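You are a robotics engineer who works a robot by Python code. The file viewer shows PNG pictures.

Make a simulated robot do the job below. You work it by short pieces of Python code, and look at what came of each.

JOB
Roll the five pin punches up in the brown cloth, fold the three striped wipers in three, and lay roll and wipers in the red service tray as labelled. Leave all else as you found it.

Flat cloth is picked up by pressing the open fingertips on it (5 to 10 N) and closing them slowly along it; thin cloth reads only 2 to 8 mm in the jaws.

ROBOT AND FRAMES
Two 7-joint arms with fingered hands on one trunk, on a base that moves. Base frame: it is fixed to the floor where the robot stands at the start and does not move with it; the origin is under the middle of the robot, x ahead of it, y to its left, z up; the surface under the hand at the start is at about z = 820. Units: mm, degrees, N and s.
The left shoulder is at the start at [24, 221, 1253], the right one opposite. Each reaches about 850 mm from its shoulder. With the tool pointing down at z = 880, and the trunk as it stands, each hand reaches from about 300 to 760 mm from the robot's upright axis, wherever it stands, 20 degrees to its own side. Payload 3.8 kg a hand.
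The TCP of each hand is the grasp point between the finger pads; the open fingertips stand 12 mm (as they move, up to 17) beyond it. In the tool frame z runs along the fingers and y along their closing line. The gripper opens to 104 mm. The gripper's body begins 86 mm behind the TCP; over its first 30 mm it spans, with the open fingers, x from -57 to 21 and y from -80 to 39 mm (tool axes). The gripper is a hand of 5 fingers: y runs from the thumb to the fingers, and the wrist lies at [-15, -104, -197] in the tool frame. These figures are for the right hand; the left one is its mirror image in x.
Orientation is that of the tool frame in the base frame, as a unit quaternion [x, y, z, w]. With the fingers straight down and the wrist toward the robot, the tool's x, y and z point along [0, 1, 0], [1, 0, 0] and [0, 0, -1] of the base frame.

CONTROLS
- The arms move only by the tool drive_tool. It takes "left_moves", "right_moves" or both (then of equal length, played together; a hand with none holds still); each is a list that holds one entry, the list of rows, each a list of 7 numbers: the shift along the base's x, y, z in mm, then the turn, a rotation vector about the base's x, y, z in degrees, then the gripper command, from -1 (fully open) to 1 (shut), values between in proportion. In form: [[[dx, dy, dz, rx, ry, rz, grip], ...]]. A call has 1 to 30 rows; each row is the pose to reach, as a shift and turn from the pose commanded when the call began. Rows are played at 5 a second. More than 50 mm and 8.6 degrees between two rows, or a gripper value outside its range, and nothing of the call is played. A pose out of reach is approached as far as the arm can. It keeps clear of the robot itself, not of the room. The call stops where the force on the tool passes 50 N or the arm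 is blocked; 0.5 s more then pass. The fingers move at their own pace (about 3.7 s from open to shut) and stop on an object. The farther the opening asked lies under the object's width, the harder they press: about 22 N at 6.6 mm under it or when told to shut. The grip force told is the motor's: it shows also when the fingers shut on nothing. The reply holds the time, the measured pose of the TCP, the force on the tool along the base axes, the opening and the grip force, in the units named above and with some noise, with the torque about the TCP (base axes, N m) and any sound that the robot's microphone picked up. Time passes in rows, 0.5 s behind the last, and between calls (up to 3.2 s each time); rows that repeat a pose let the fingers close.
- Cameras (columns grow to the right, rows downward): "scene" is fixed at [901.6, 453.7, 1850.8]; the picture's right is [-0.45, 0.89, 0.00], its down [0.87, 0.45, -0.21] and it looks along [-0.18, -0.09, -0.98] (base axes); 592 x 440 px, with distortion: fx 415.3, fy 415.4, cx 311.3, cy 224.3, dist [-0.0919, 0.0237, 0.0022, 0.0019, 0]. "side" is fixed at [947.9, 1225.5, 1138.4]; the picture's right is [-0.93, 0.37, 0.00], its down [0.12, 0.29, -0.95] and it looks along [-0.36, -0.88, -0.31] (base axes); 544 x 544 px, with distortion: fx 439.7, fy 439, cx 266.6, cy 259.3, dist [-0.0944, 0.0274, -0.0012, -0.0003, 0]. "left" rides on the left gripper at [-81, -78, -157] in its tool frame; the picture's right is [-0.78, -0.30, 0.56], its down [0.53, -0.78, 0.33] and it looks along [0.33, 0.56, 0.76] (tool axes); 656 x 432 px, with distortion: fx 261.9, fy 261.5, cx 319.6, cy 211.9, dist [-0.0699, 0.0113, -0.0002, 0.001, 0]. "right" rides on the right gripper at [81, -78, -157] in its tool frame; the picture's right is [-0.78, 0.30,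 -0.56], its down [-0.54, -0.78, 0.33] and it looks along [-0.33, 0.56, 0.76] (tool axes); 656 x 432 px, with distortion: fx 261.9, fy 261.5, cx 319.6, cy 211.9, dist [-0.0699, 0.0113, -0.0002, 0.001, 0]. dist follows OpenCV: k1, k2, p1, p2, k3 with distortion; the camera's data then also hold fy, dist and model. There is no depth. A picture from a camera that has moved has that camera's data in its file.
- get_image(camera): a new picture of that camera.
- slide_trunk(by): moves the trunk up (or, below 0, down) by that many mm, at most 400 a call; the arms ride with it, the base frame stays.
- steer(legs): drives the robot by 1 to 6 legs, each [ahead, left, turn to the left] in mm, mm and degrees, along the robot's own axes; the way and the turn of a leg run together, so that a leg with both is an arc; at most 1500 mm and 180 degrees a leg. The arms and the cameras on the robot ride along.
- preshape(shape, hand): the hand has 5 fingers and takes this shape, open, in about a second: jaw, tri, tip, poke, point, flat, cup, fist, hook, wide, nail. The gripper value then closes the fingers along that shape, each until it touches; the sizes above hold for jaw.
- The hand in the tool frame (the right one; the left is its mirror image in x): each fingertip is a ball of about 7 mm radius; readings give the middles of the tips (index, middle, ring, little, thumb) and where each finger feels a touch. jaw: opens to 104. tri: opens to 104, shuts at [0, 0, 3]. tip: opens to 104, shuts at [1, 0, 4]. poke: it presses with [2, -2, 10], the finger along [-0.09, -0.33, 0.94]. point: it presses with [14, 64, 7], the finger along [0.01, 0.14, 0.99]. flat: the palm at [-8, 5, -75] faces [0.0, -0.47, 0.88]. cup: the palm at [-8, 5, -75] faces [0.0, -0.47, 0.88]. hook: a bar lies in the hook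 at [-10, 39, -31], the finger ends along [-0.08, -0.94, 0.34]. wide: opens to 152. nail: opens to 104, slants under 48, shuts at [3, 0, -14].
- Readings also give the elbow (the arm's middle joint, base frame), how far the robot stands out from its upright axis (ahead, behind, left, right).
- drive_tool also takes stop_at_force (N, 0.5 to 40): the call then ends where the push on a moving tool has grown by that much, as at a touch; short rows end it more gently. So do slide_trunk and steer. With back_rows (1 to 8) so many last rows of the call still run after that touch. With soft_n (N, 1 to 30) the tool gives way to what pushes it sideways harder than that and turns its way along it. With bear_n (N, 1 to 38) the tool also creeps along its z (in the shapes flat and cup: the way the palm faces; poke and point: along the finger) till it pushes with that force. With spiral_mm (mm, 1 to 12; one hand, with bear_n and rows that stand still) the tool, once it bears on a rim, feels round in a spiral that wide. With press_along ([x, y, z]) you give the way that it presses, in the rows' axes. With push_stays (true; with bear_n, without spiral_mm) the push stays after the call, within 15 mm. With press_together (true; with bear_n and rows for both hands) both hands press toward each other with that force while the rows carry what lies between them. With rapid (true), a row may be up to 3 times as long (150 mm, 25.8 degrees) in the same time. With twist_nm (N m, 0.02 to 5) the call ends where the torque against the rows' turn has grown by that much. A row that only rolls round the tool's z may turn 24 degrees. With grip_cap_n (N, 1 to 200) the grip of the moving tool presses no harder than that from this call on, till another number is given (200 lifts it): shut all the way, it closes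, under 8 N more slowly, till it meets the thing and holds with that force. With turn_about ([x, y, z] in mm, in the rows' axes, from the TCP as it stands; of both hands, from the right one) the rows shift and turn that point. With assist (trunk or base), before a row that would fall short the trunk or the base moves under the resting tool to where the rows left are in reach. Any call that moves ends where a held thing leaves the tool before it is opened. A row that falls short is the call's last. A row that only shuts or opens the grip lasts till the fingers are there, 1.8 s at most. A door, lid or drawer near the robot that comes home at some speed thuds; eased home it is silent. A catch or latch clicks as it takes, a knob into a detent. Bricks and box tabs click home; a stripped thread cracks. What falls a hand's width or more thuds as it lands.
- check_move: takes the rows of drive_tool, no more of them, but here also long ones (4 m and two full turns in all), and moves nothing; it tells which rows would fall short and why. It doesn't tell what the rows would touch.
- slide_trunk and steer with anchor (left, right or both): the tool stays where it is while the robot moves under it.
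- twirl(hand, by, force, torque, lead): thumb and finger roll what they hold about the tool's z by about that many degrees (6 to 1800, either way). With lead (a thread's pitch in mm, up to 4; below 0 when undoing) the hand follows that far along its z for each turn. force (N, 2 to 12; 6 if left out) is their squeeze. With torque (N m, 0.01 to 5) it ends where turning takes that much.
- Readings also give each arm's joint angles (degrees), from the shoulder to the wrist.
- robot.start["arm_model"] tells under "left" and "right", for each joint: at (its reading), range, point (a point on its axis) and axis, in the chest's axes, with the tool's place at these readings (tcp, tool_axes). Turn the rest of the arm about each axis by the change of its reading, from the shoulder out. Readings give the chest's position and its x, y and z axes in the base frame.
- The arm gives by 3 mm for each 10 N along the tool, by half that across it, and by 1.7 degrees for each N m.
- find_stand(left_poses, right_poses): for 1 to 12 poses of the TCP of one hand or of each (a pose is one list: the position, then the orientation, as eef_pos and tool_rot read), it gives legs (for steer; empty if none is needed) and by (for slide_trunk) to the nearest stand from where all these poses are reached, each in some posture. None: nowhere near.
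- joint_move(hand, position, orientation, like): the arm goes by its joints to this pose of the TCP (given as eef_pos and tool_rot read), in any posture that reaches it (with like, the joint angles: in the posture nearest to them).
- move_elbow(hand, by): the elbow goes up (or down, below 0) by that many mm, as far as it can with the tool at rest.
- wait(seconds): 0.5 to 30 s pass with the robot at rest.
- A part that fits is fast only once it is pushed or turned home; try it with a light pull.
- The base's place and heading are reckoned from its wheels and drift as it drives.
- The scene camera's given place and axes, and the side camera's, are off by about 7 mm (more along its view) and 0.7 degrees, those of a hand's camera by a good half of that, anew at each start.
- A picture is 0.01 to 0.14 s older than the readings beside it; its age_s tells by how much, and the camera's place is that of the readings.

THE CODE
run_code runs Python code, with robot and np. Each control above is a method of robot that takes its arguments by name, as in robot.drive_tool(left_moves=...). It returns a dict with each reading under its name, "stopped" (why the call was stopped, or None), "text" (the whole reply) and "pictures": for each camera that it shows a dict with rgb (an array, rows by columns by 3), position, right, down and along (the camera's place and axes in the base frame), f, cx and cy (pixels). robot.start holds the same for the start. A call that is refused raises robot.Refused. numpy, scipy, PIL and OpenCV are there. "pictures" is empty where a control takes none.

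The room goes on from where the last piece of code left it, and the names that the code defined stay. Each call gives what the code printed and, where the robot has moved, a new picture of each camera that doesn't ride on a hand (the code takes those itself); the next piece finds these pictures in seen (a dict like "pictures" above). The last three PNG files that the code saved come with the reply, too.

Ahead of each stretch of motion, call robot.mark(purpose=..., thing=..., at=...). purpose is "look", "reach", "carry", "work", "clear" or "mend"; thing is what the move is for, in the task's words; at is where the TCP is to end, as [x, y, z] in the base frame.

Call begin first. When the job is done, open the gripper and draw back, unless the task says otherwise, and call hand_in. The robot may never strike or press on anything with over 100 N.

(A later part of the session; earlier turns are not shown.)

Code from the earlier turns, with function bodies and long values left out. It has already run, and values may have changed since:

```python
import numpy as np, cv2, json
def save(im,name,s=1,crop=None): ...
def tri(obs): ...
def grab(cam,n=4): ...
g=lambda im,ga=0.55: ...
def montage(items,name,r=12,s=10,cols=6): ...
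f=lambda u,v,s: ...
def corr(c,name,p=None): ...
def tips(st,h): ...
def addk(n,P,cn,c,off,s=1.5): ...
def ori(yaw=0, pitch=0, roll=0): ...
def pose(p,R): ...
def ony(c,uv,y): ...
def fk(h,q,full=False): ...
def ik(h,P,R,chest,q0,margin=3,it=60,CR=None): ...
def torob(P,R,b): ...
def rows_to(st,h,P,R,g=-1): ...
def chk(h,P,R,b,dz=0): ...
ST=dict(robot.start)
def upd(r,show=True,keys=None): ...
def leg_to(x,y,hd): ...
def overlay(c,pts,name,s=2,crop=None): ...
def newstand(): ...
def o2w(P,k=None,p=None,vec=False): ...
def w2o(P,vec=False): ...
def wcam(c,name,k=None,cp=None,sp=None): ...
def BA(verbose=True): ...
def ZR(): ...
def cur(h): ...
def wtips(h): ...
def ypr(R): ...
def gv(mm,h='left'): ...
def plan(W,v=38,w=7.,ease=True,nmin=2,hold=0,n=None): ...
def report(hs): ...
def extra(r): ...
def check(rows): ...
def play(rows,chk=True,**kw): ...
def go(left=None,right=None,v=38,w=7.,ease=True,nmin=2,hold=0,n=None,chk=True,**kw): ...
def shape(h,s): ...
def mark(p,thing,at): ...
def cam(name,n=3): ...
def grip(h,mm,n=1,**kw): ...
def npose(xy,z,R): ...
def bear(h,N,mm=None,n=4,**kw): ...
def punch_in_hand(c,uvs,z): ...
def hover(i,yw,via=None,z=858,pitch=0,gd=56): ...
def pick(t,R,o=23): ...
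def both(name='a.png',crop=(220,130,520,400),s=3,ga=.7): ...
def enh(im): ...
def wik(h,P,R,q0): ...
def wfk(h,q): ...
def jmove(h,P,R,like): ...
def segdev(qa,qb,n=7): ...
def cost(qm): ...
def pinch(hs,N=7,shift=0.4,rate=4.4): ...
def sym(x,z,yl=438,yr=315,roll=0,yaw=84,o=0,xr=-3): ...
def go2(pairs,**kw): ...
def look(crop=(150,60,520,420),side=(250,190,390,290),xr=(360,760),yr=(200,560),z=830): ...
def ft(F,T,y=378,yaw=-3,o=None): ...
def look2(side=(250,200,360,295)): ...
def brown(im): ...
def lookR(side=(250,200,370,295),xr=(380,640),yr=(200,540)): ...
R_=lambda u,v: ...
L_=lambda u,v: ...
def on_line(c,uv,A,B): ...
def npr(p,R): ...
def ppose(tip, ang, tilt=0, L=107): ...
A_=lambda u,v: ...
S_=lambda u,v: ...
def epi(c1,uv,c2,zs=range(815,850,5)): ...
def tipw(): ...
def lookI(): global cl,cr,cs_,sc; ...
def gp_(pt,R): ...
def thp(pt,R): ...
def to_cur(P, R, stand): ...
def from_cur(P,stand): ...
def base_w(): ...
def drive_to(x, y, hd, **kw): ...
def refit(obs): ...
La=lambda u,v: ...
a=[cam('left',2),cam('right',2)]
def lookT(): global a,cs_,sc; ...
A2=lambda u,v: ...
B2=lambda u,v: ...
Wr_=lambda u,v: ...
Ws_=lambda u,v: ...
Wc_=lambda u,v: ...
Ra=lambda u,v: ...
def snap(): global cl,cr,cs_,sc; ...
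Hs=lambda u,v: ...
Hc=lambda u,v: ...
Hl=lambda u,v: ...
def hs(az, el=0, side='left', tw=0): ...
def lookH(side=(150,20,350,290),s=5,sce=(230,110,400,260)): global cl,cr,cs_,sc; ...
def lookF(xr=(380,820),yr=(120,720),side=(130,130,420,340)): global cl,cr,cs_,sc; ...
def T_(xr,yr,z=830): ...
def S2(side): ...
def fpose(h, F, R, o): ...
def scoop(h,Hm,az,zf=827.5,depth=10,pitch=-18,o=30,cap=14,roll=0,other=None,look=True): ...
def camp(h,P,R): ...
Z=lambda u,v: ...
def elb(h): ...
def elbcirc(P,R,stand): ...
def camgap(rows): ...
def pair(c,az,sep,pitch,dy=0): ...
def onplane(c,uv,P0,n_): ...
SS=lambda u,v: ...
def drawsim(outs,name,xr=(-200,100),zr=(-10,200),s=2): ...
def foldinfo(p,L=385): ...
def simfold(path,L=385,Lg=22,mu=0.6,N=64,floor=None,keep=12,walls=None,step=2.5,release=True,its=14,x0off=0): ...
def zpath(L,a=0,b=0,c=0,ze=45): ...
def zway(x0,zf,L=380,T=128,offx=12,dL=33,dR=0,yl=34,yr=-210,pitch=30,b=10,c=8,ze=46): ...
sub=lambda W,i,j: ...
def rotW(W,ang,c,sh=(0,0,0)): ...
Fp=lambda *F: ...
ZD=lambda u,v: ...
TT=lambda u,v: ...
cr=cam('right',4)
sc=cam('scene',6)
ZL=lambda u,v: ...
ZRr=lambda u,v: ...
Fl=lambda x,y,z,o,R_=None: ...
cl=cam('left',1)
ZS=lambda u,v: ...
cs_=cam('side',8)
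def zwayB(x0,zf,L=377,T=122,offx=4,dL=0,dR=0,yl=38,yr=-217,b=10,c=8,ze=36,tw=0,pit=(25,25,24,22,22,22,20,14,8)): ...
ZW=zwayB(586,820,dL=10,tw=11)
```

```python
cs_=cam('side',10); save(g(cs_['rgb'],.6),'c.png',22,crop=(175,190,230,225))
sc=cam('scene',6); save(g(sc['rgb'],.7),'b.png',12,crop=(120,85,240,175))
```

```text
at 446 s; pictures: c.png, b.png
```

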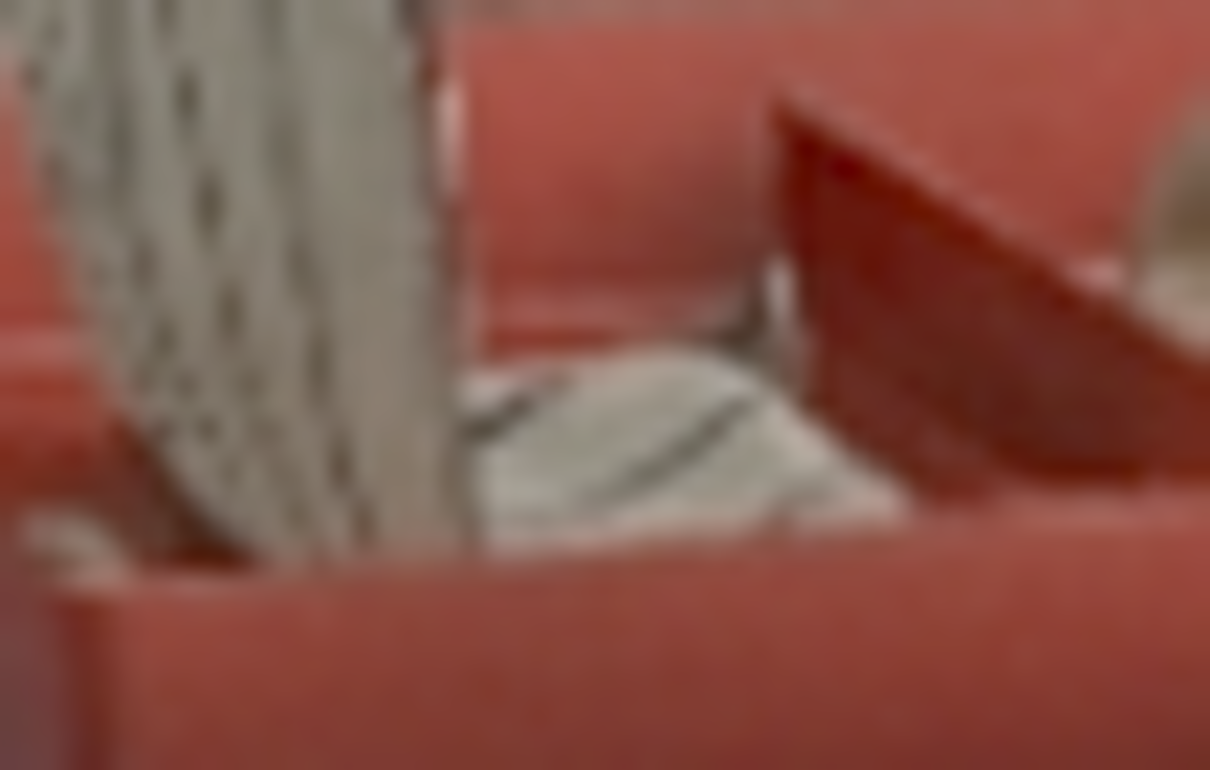

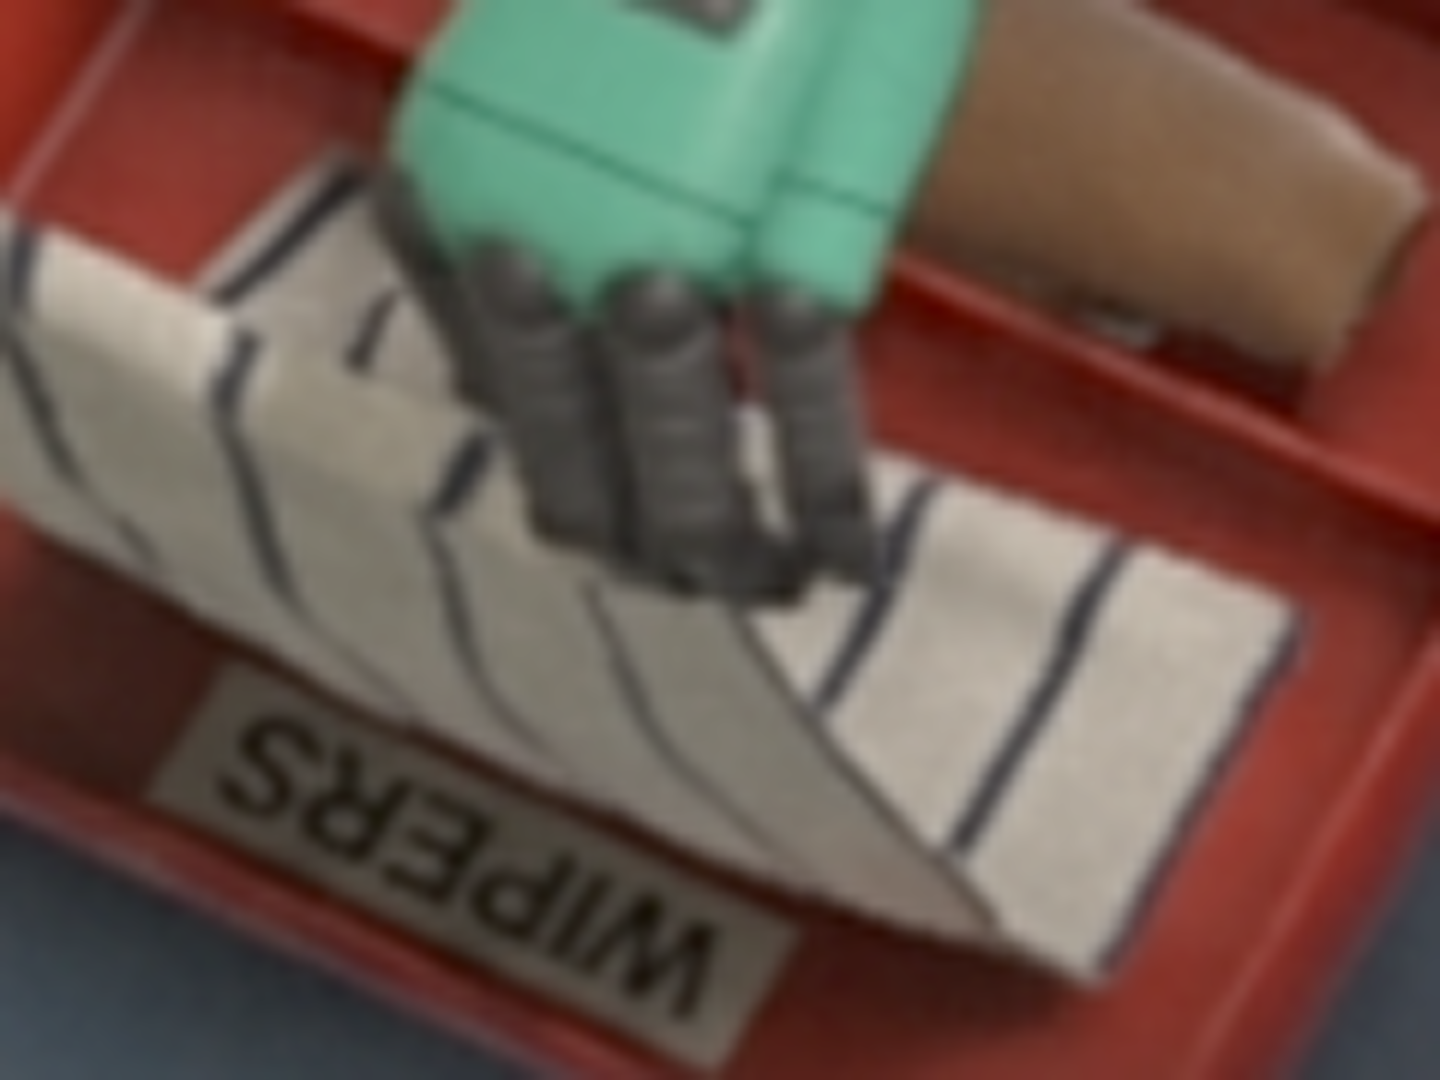

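```python
mid={h:[ZW[h][4],(ZW[h][4][0]*.45+ZW[h][5][0]*.55,ori(0,18),None)] for h in ZW}
mark('work','fold white wiper in three',mid['right'][-1][0])
go(**mid,v=13)
lookT(); cl,cr=a
save(np.vstack([g(cl['rgb'],.7)[220:432,300:656],g(cr['rgb'],.7)[220:432,0:356]]),'a.png',3.5)
```

```text
> left joints allow a turn about the tool's z of: [80.0, -60.0]
  > right joints allow a turn about the tool's z of: [140.0, -80.0]
left W [ 628.2   39.  1003.9] ypr [-0.3 18.3 -0. ] F [-0.4, -0.7, 0.6] open 0.0 gf 13.7 q [114, 26, -128, 118, 50, -91, 132] elb [ 568.  318. 1336.]
right W [ 628.8 -216.8 1013.1] ypr [-0.3 18.   0.4] F [0.6, -0.4, 0.2] open 0.0 gf 14.1 q [76, 40, -80, 86, 64, -34, 18] elb [ 148. -260. 1186.]
at 448 s; pictures: scene, side, c.png, b.png, a.png
```

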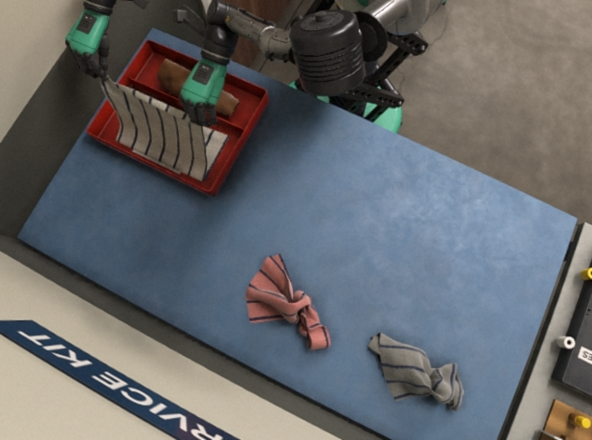

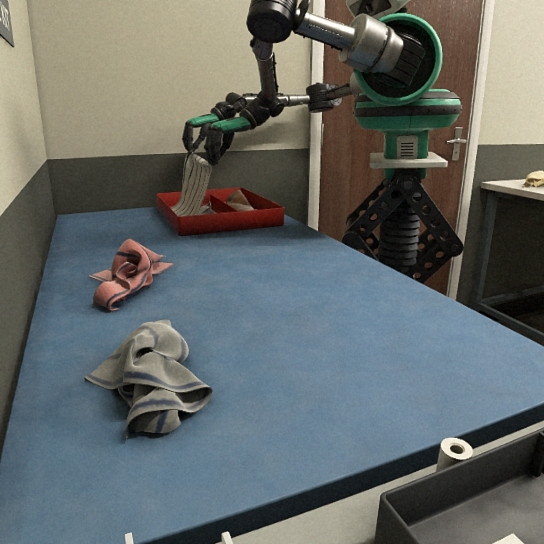

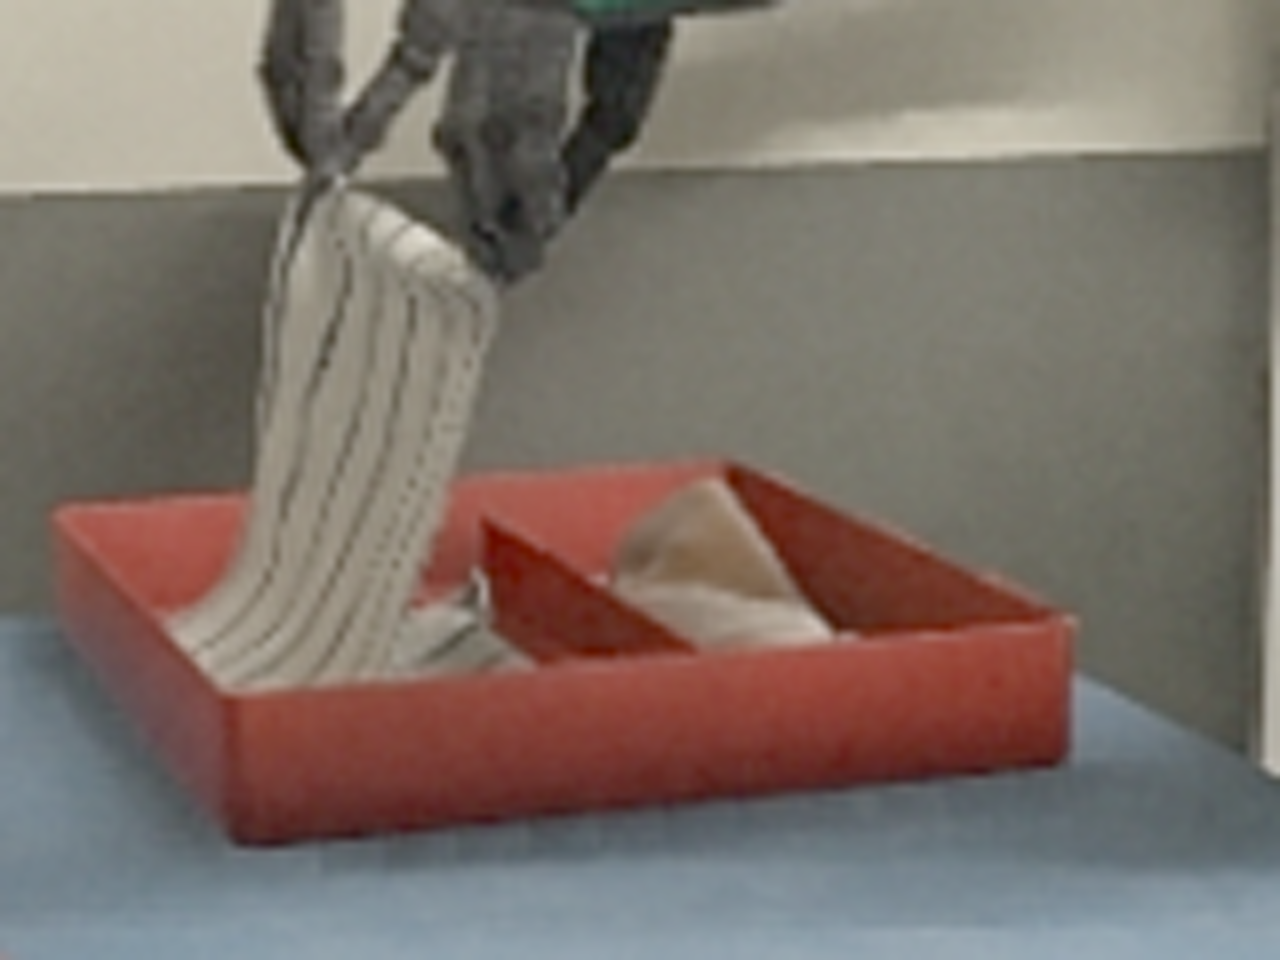

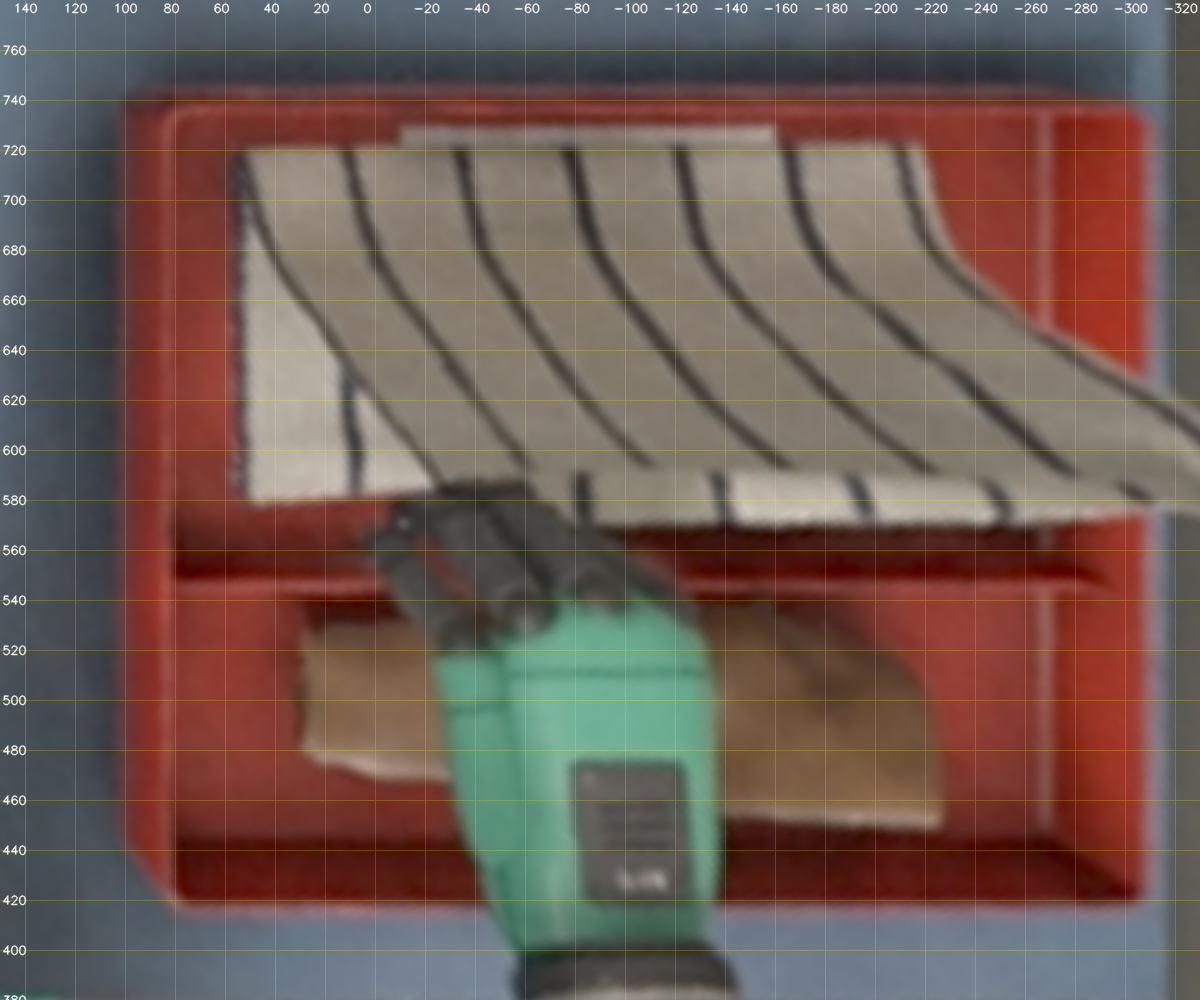

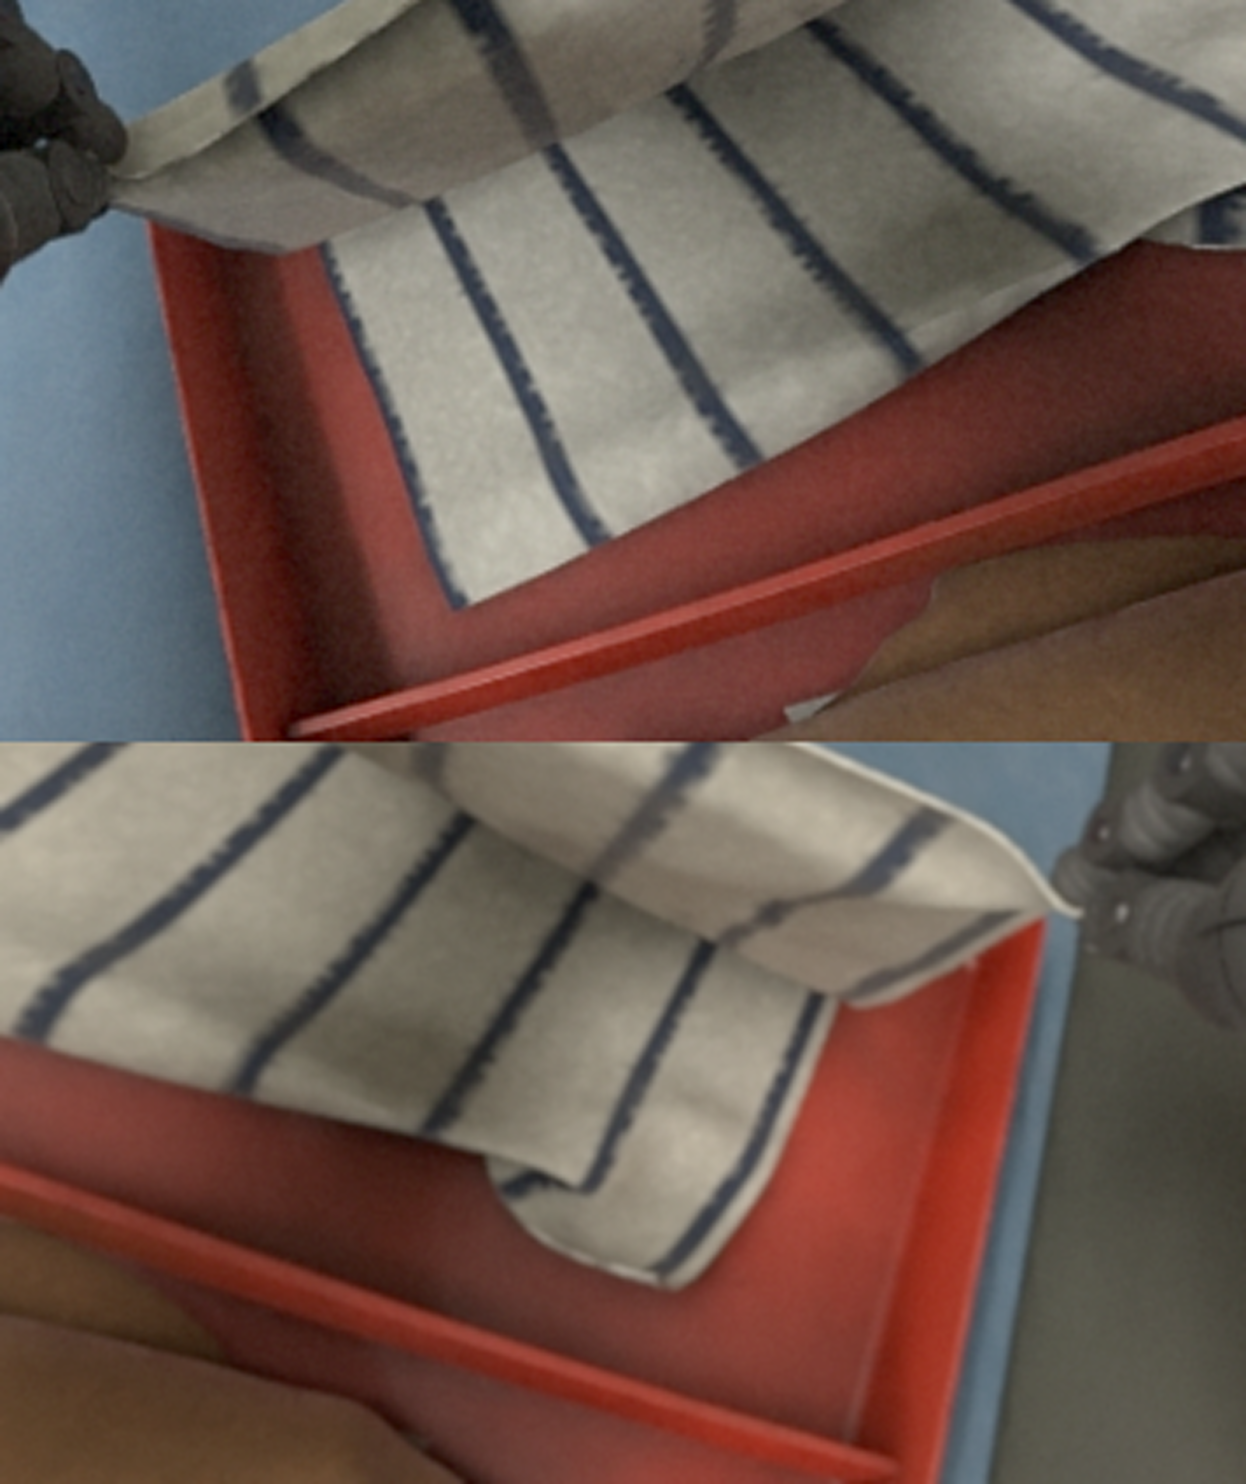

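```python
pl=lambda x,z,p,tw=0,dL=10,yl=38,yr=-217:(([x+tw,yl,z-dL],ori(0,p),None),([x-tw,yr,z],ori(0,p),None))
def pw(*w): return {'left':[a_[0] for a_ in w],'right':[a_[1] for a_ in w]}
W=pw(pl(665,1090,20),pl(625,1190,20),pl(585,1245,18,5),pl(550,1262,15,9))
rows=plan(W,v=17,w=5); print(check(rows),camgap(rows)[0].min())
P,R,_=W['right'][-1]; print(wik('right',np.array(P,float),R,ST['right_joint angles'])[2][3])
mark('mend','white wiper',W['right'][-1][0])
play(rows)
```

```text
every row is in reach 94.0
[ 103.3 -278.2 1282.6]
  > left joints allow a turn about the tool's z of: [250.0, -90.0]
  > right joints allow a turn about the tool's z of: [160.0, -100.0]
left W [ 559.2   37.7 1251.9] ypr [ 0.  14.8 -0.1] F [0.1, -0.7, 0.3] open 0.0 gf 14.2 q [143, 28, -108, 116, 85, -101, 112] elb [ 506.  369. 1452.]
right W [ 540.9 -216.8 1262.1] ypr [ 0.1 15.2 -0.1] F [0.7, -0.3, 0.0] open 0.0 gf 14.2 q [98, 50, -68, 97, 85, -65, 14] elb [ 103. -278. 1282.]
at 453 s; pictures: scene, side
```

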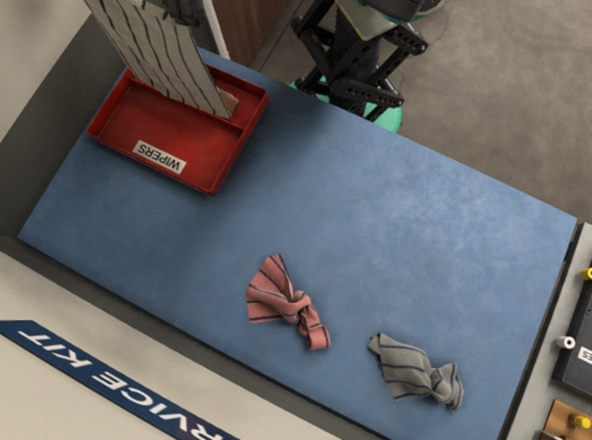

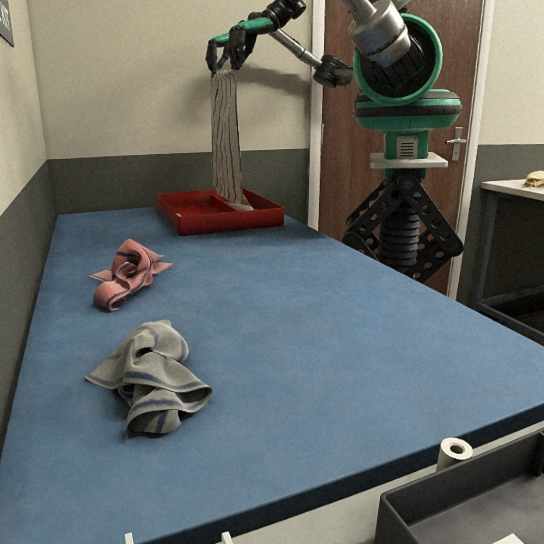

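```python
snap()
save(np.hstack([g(cl['rgb'],.7),g(cr['rgb'],.7)]),'a.png',1.45)
save(g(sc['rgb'],.7),'b.png',6,crop=(0,0,260,200))
cs_=cam('side',6); save(g(cs_['rgb'],.6),'c.png',12,crop=(180,150,280,230))
```

```text
at 455 s; pictures: a.png, b.png, c.png
```

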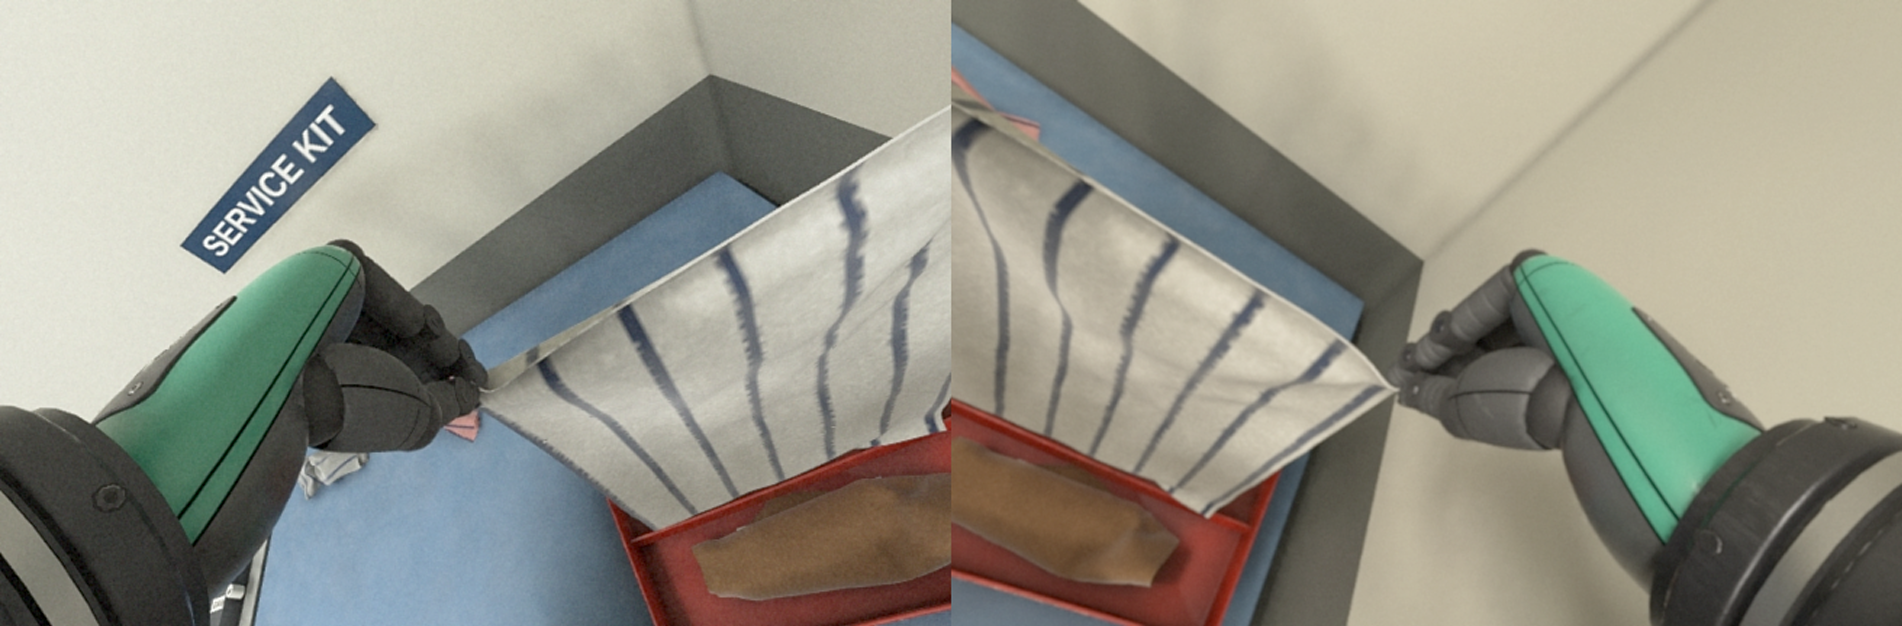

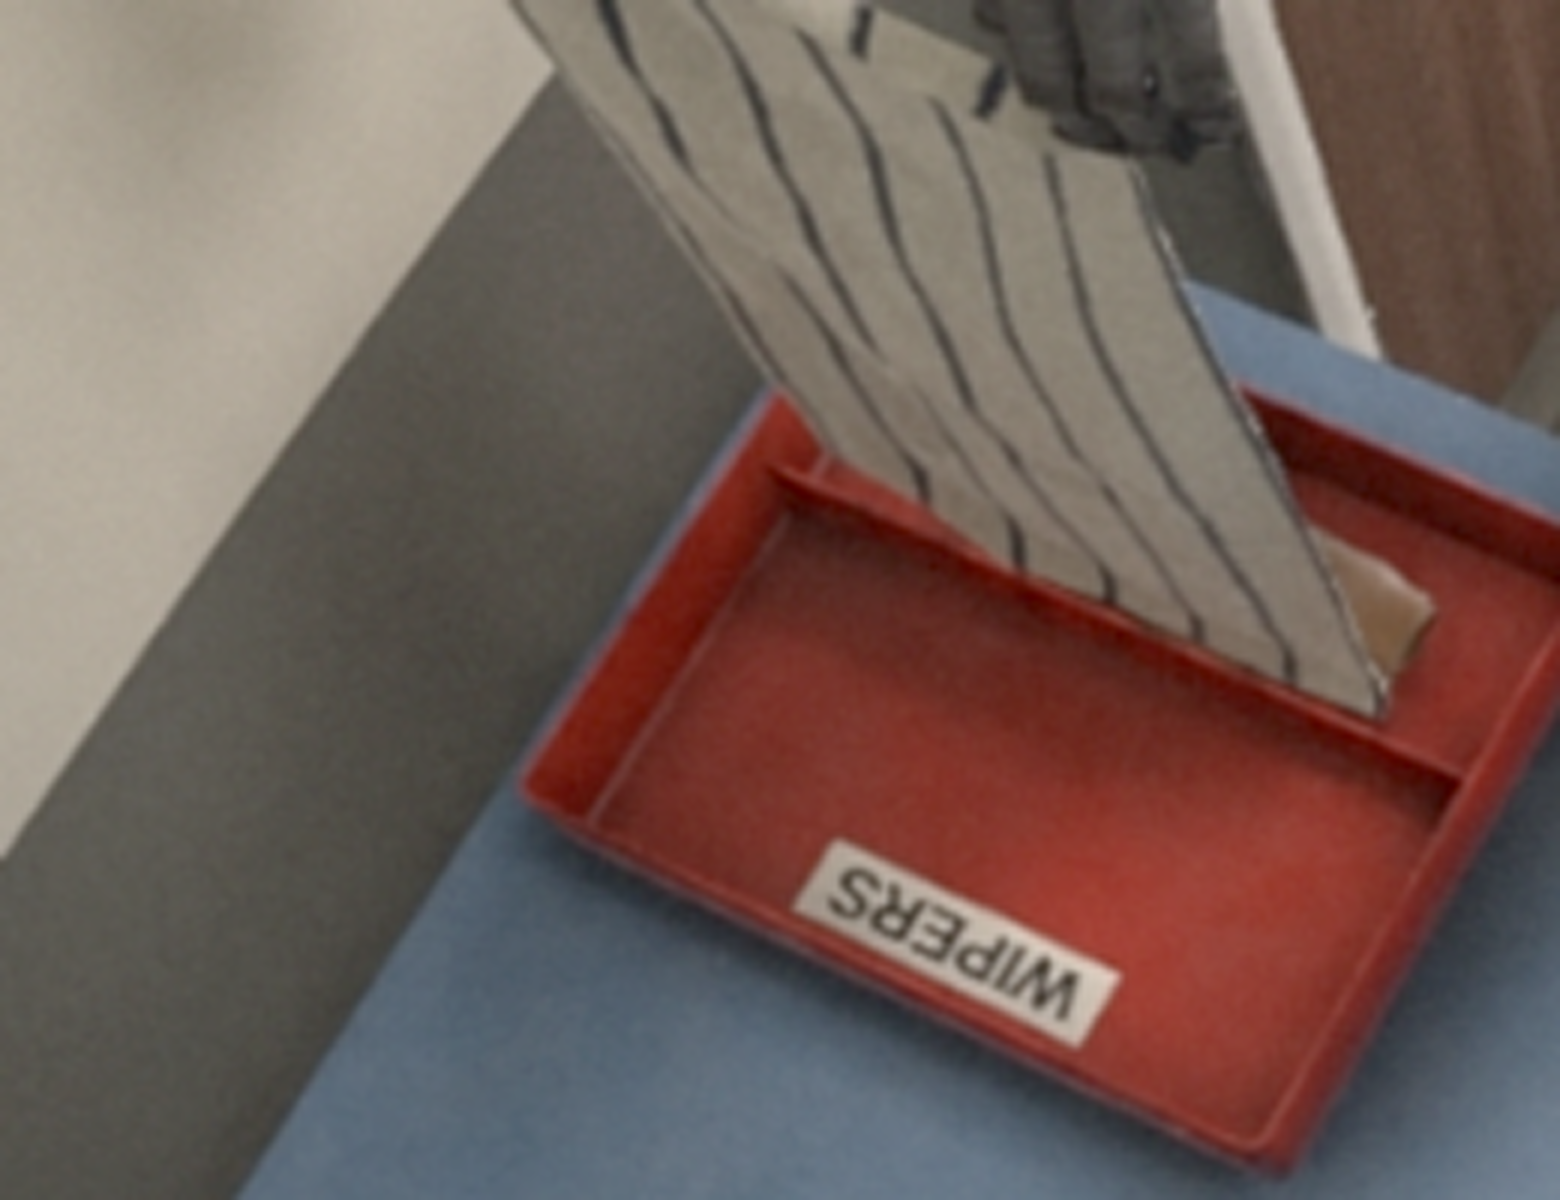

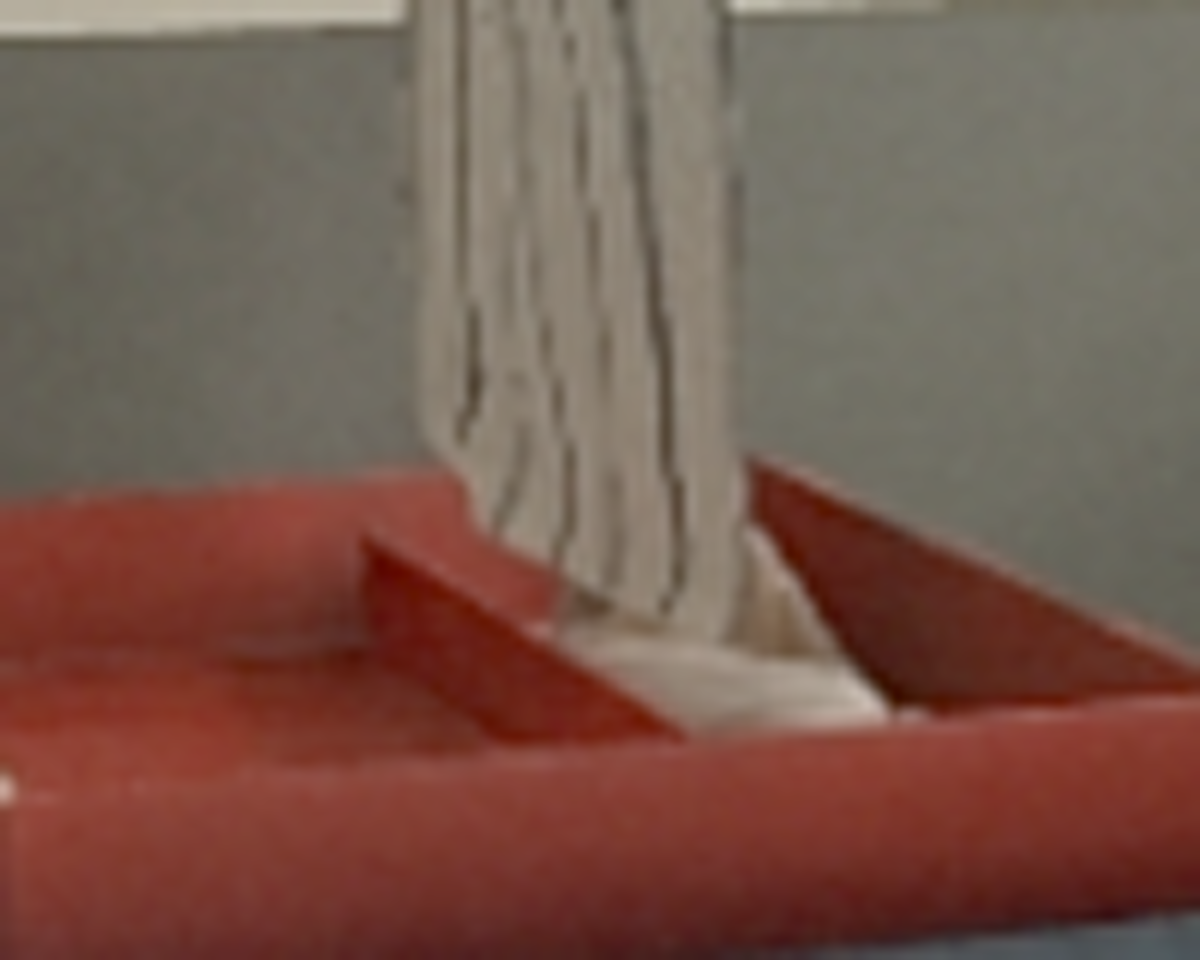

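```python
W=pw(pl(521,1244,12,7),pl(541,1221,13,6),pl(574,1203,15,6),pl(612,1190,18,5))
rows=plan(W,v=9,w=5); print(check(rows),len(rows['left']))
P,R,_=W['right'][0]; print(wik('right',np.array(P,float),R,ST['right_joint angles'])[2][3])
mark('work','fold white wiper in three',W['right'][-1][0])
play(rows)
snap()
save(np.vstack([g(cl['rgb'],.7)[220:432,300:656],g(cr['rgb'],.7)[220:432,0:356]]),'a.png',3.5)
save(g(sc['rgb'],.7),'b.png',8,crop=(80,40,260,200))
cs_=cam('side',6); save(g(cs_['rgb'],.6),'c.png',12,crop=(180,150,280,230))
```

```text
every row is in reach 18
[  83.5 -282.  1276.9]
  > left joints allow a turn about the tool's z of: [260.0, -90.0]
  > right joints allow a turn about the tool's z of: [150.0, -80.0]
left W [ 616.7   37.8 1180.5] ypr [-0.1 17.8 -0.1] F [-0.3, -1.0, 0.0] open 0.0 gf 13.8 q [136, 30, -118, 118, 71, -94, 116] elb [ 531.  367. 1423.]
right W [ 607.  -217.8 1190.2] ypr [-0.  17.9 -0.2] F [0.5, -0.4, 0.1] open 0.0 gf 14.7 q [91, 43, -72, 90, 76, -53, 14] elb [ 140. -270. 1254.]
at 460 s; pictures: scene, side, a.png, b.png, c.png
```

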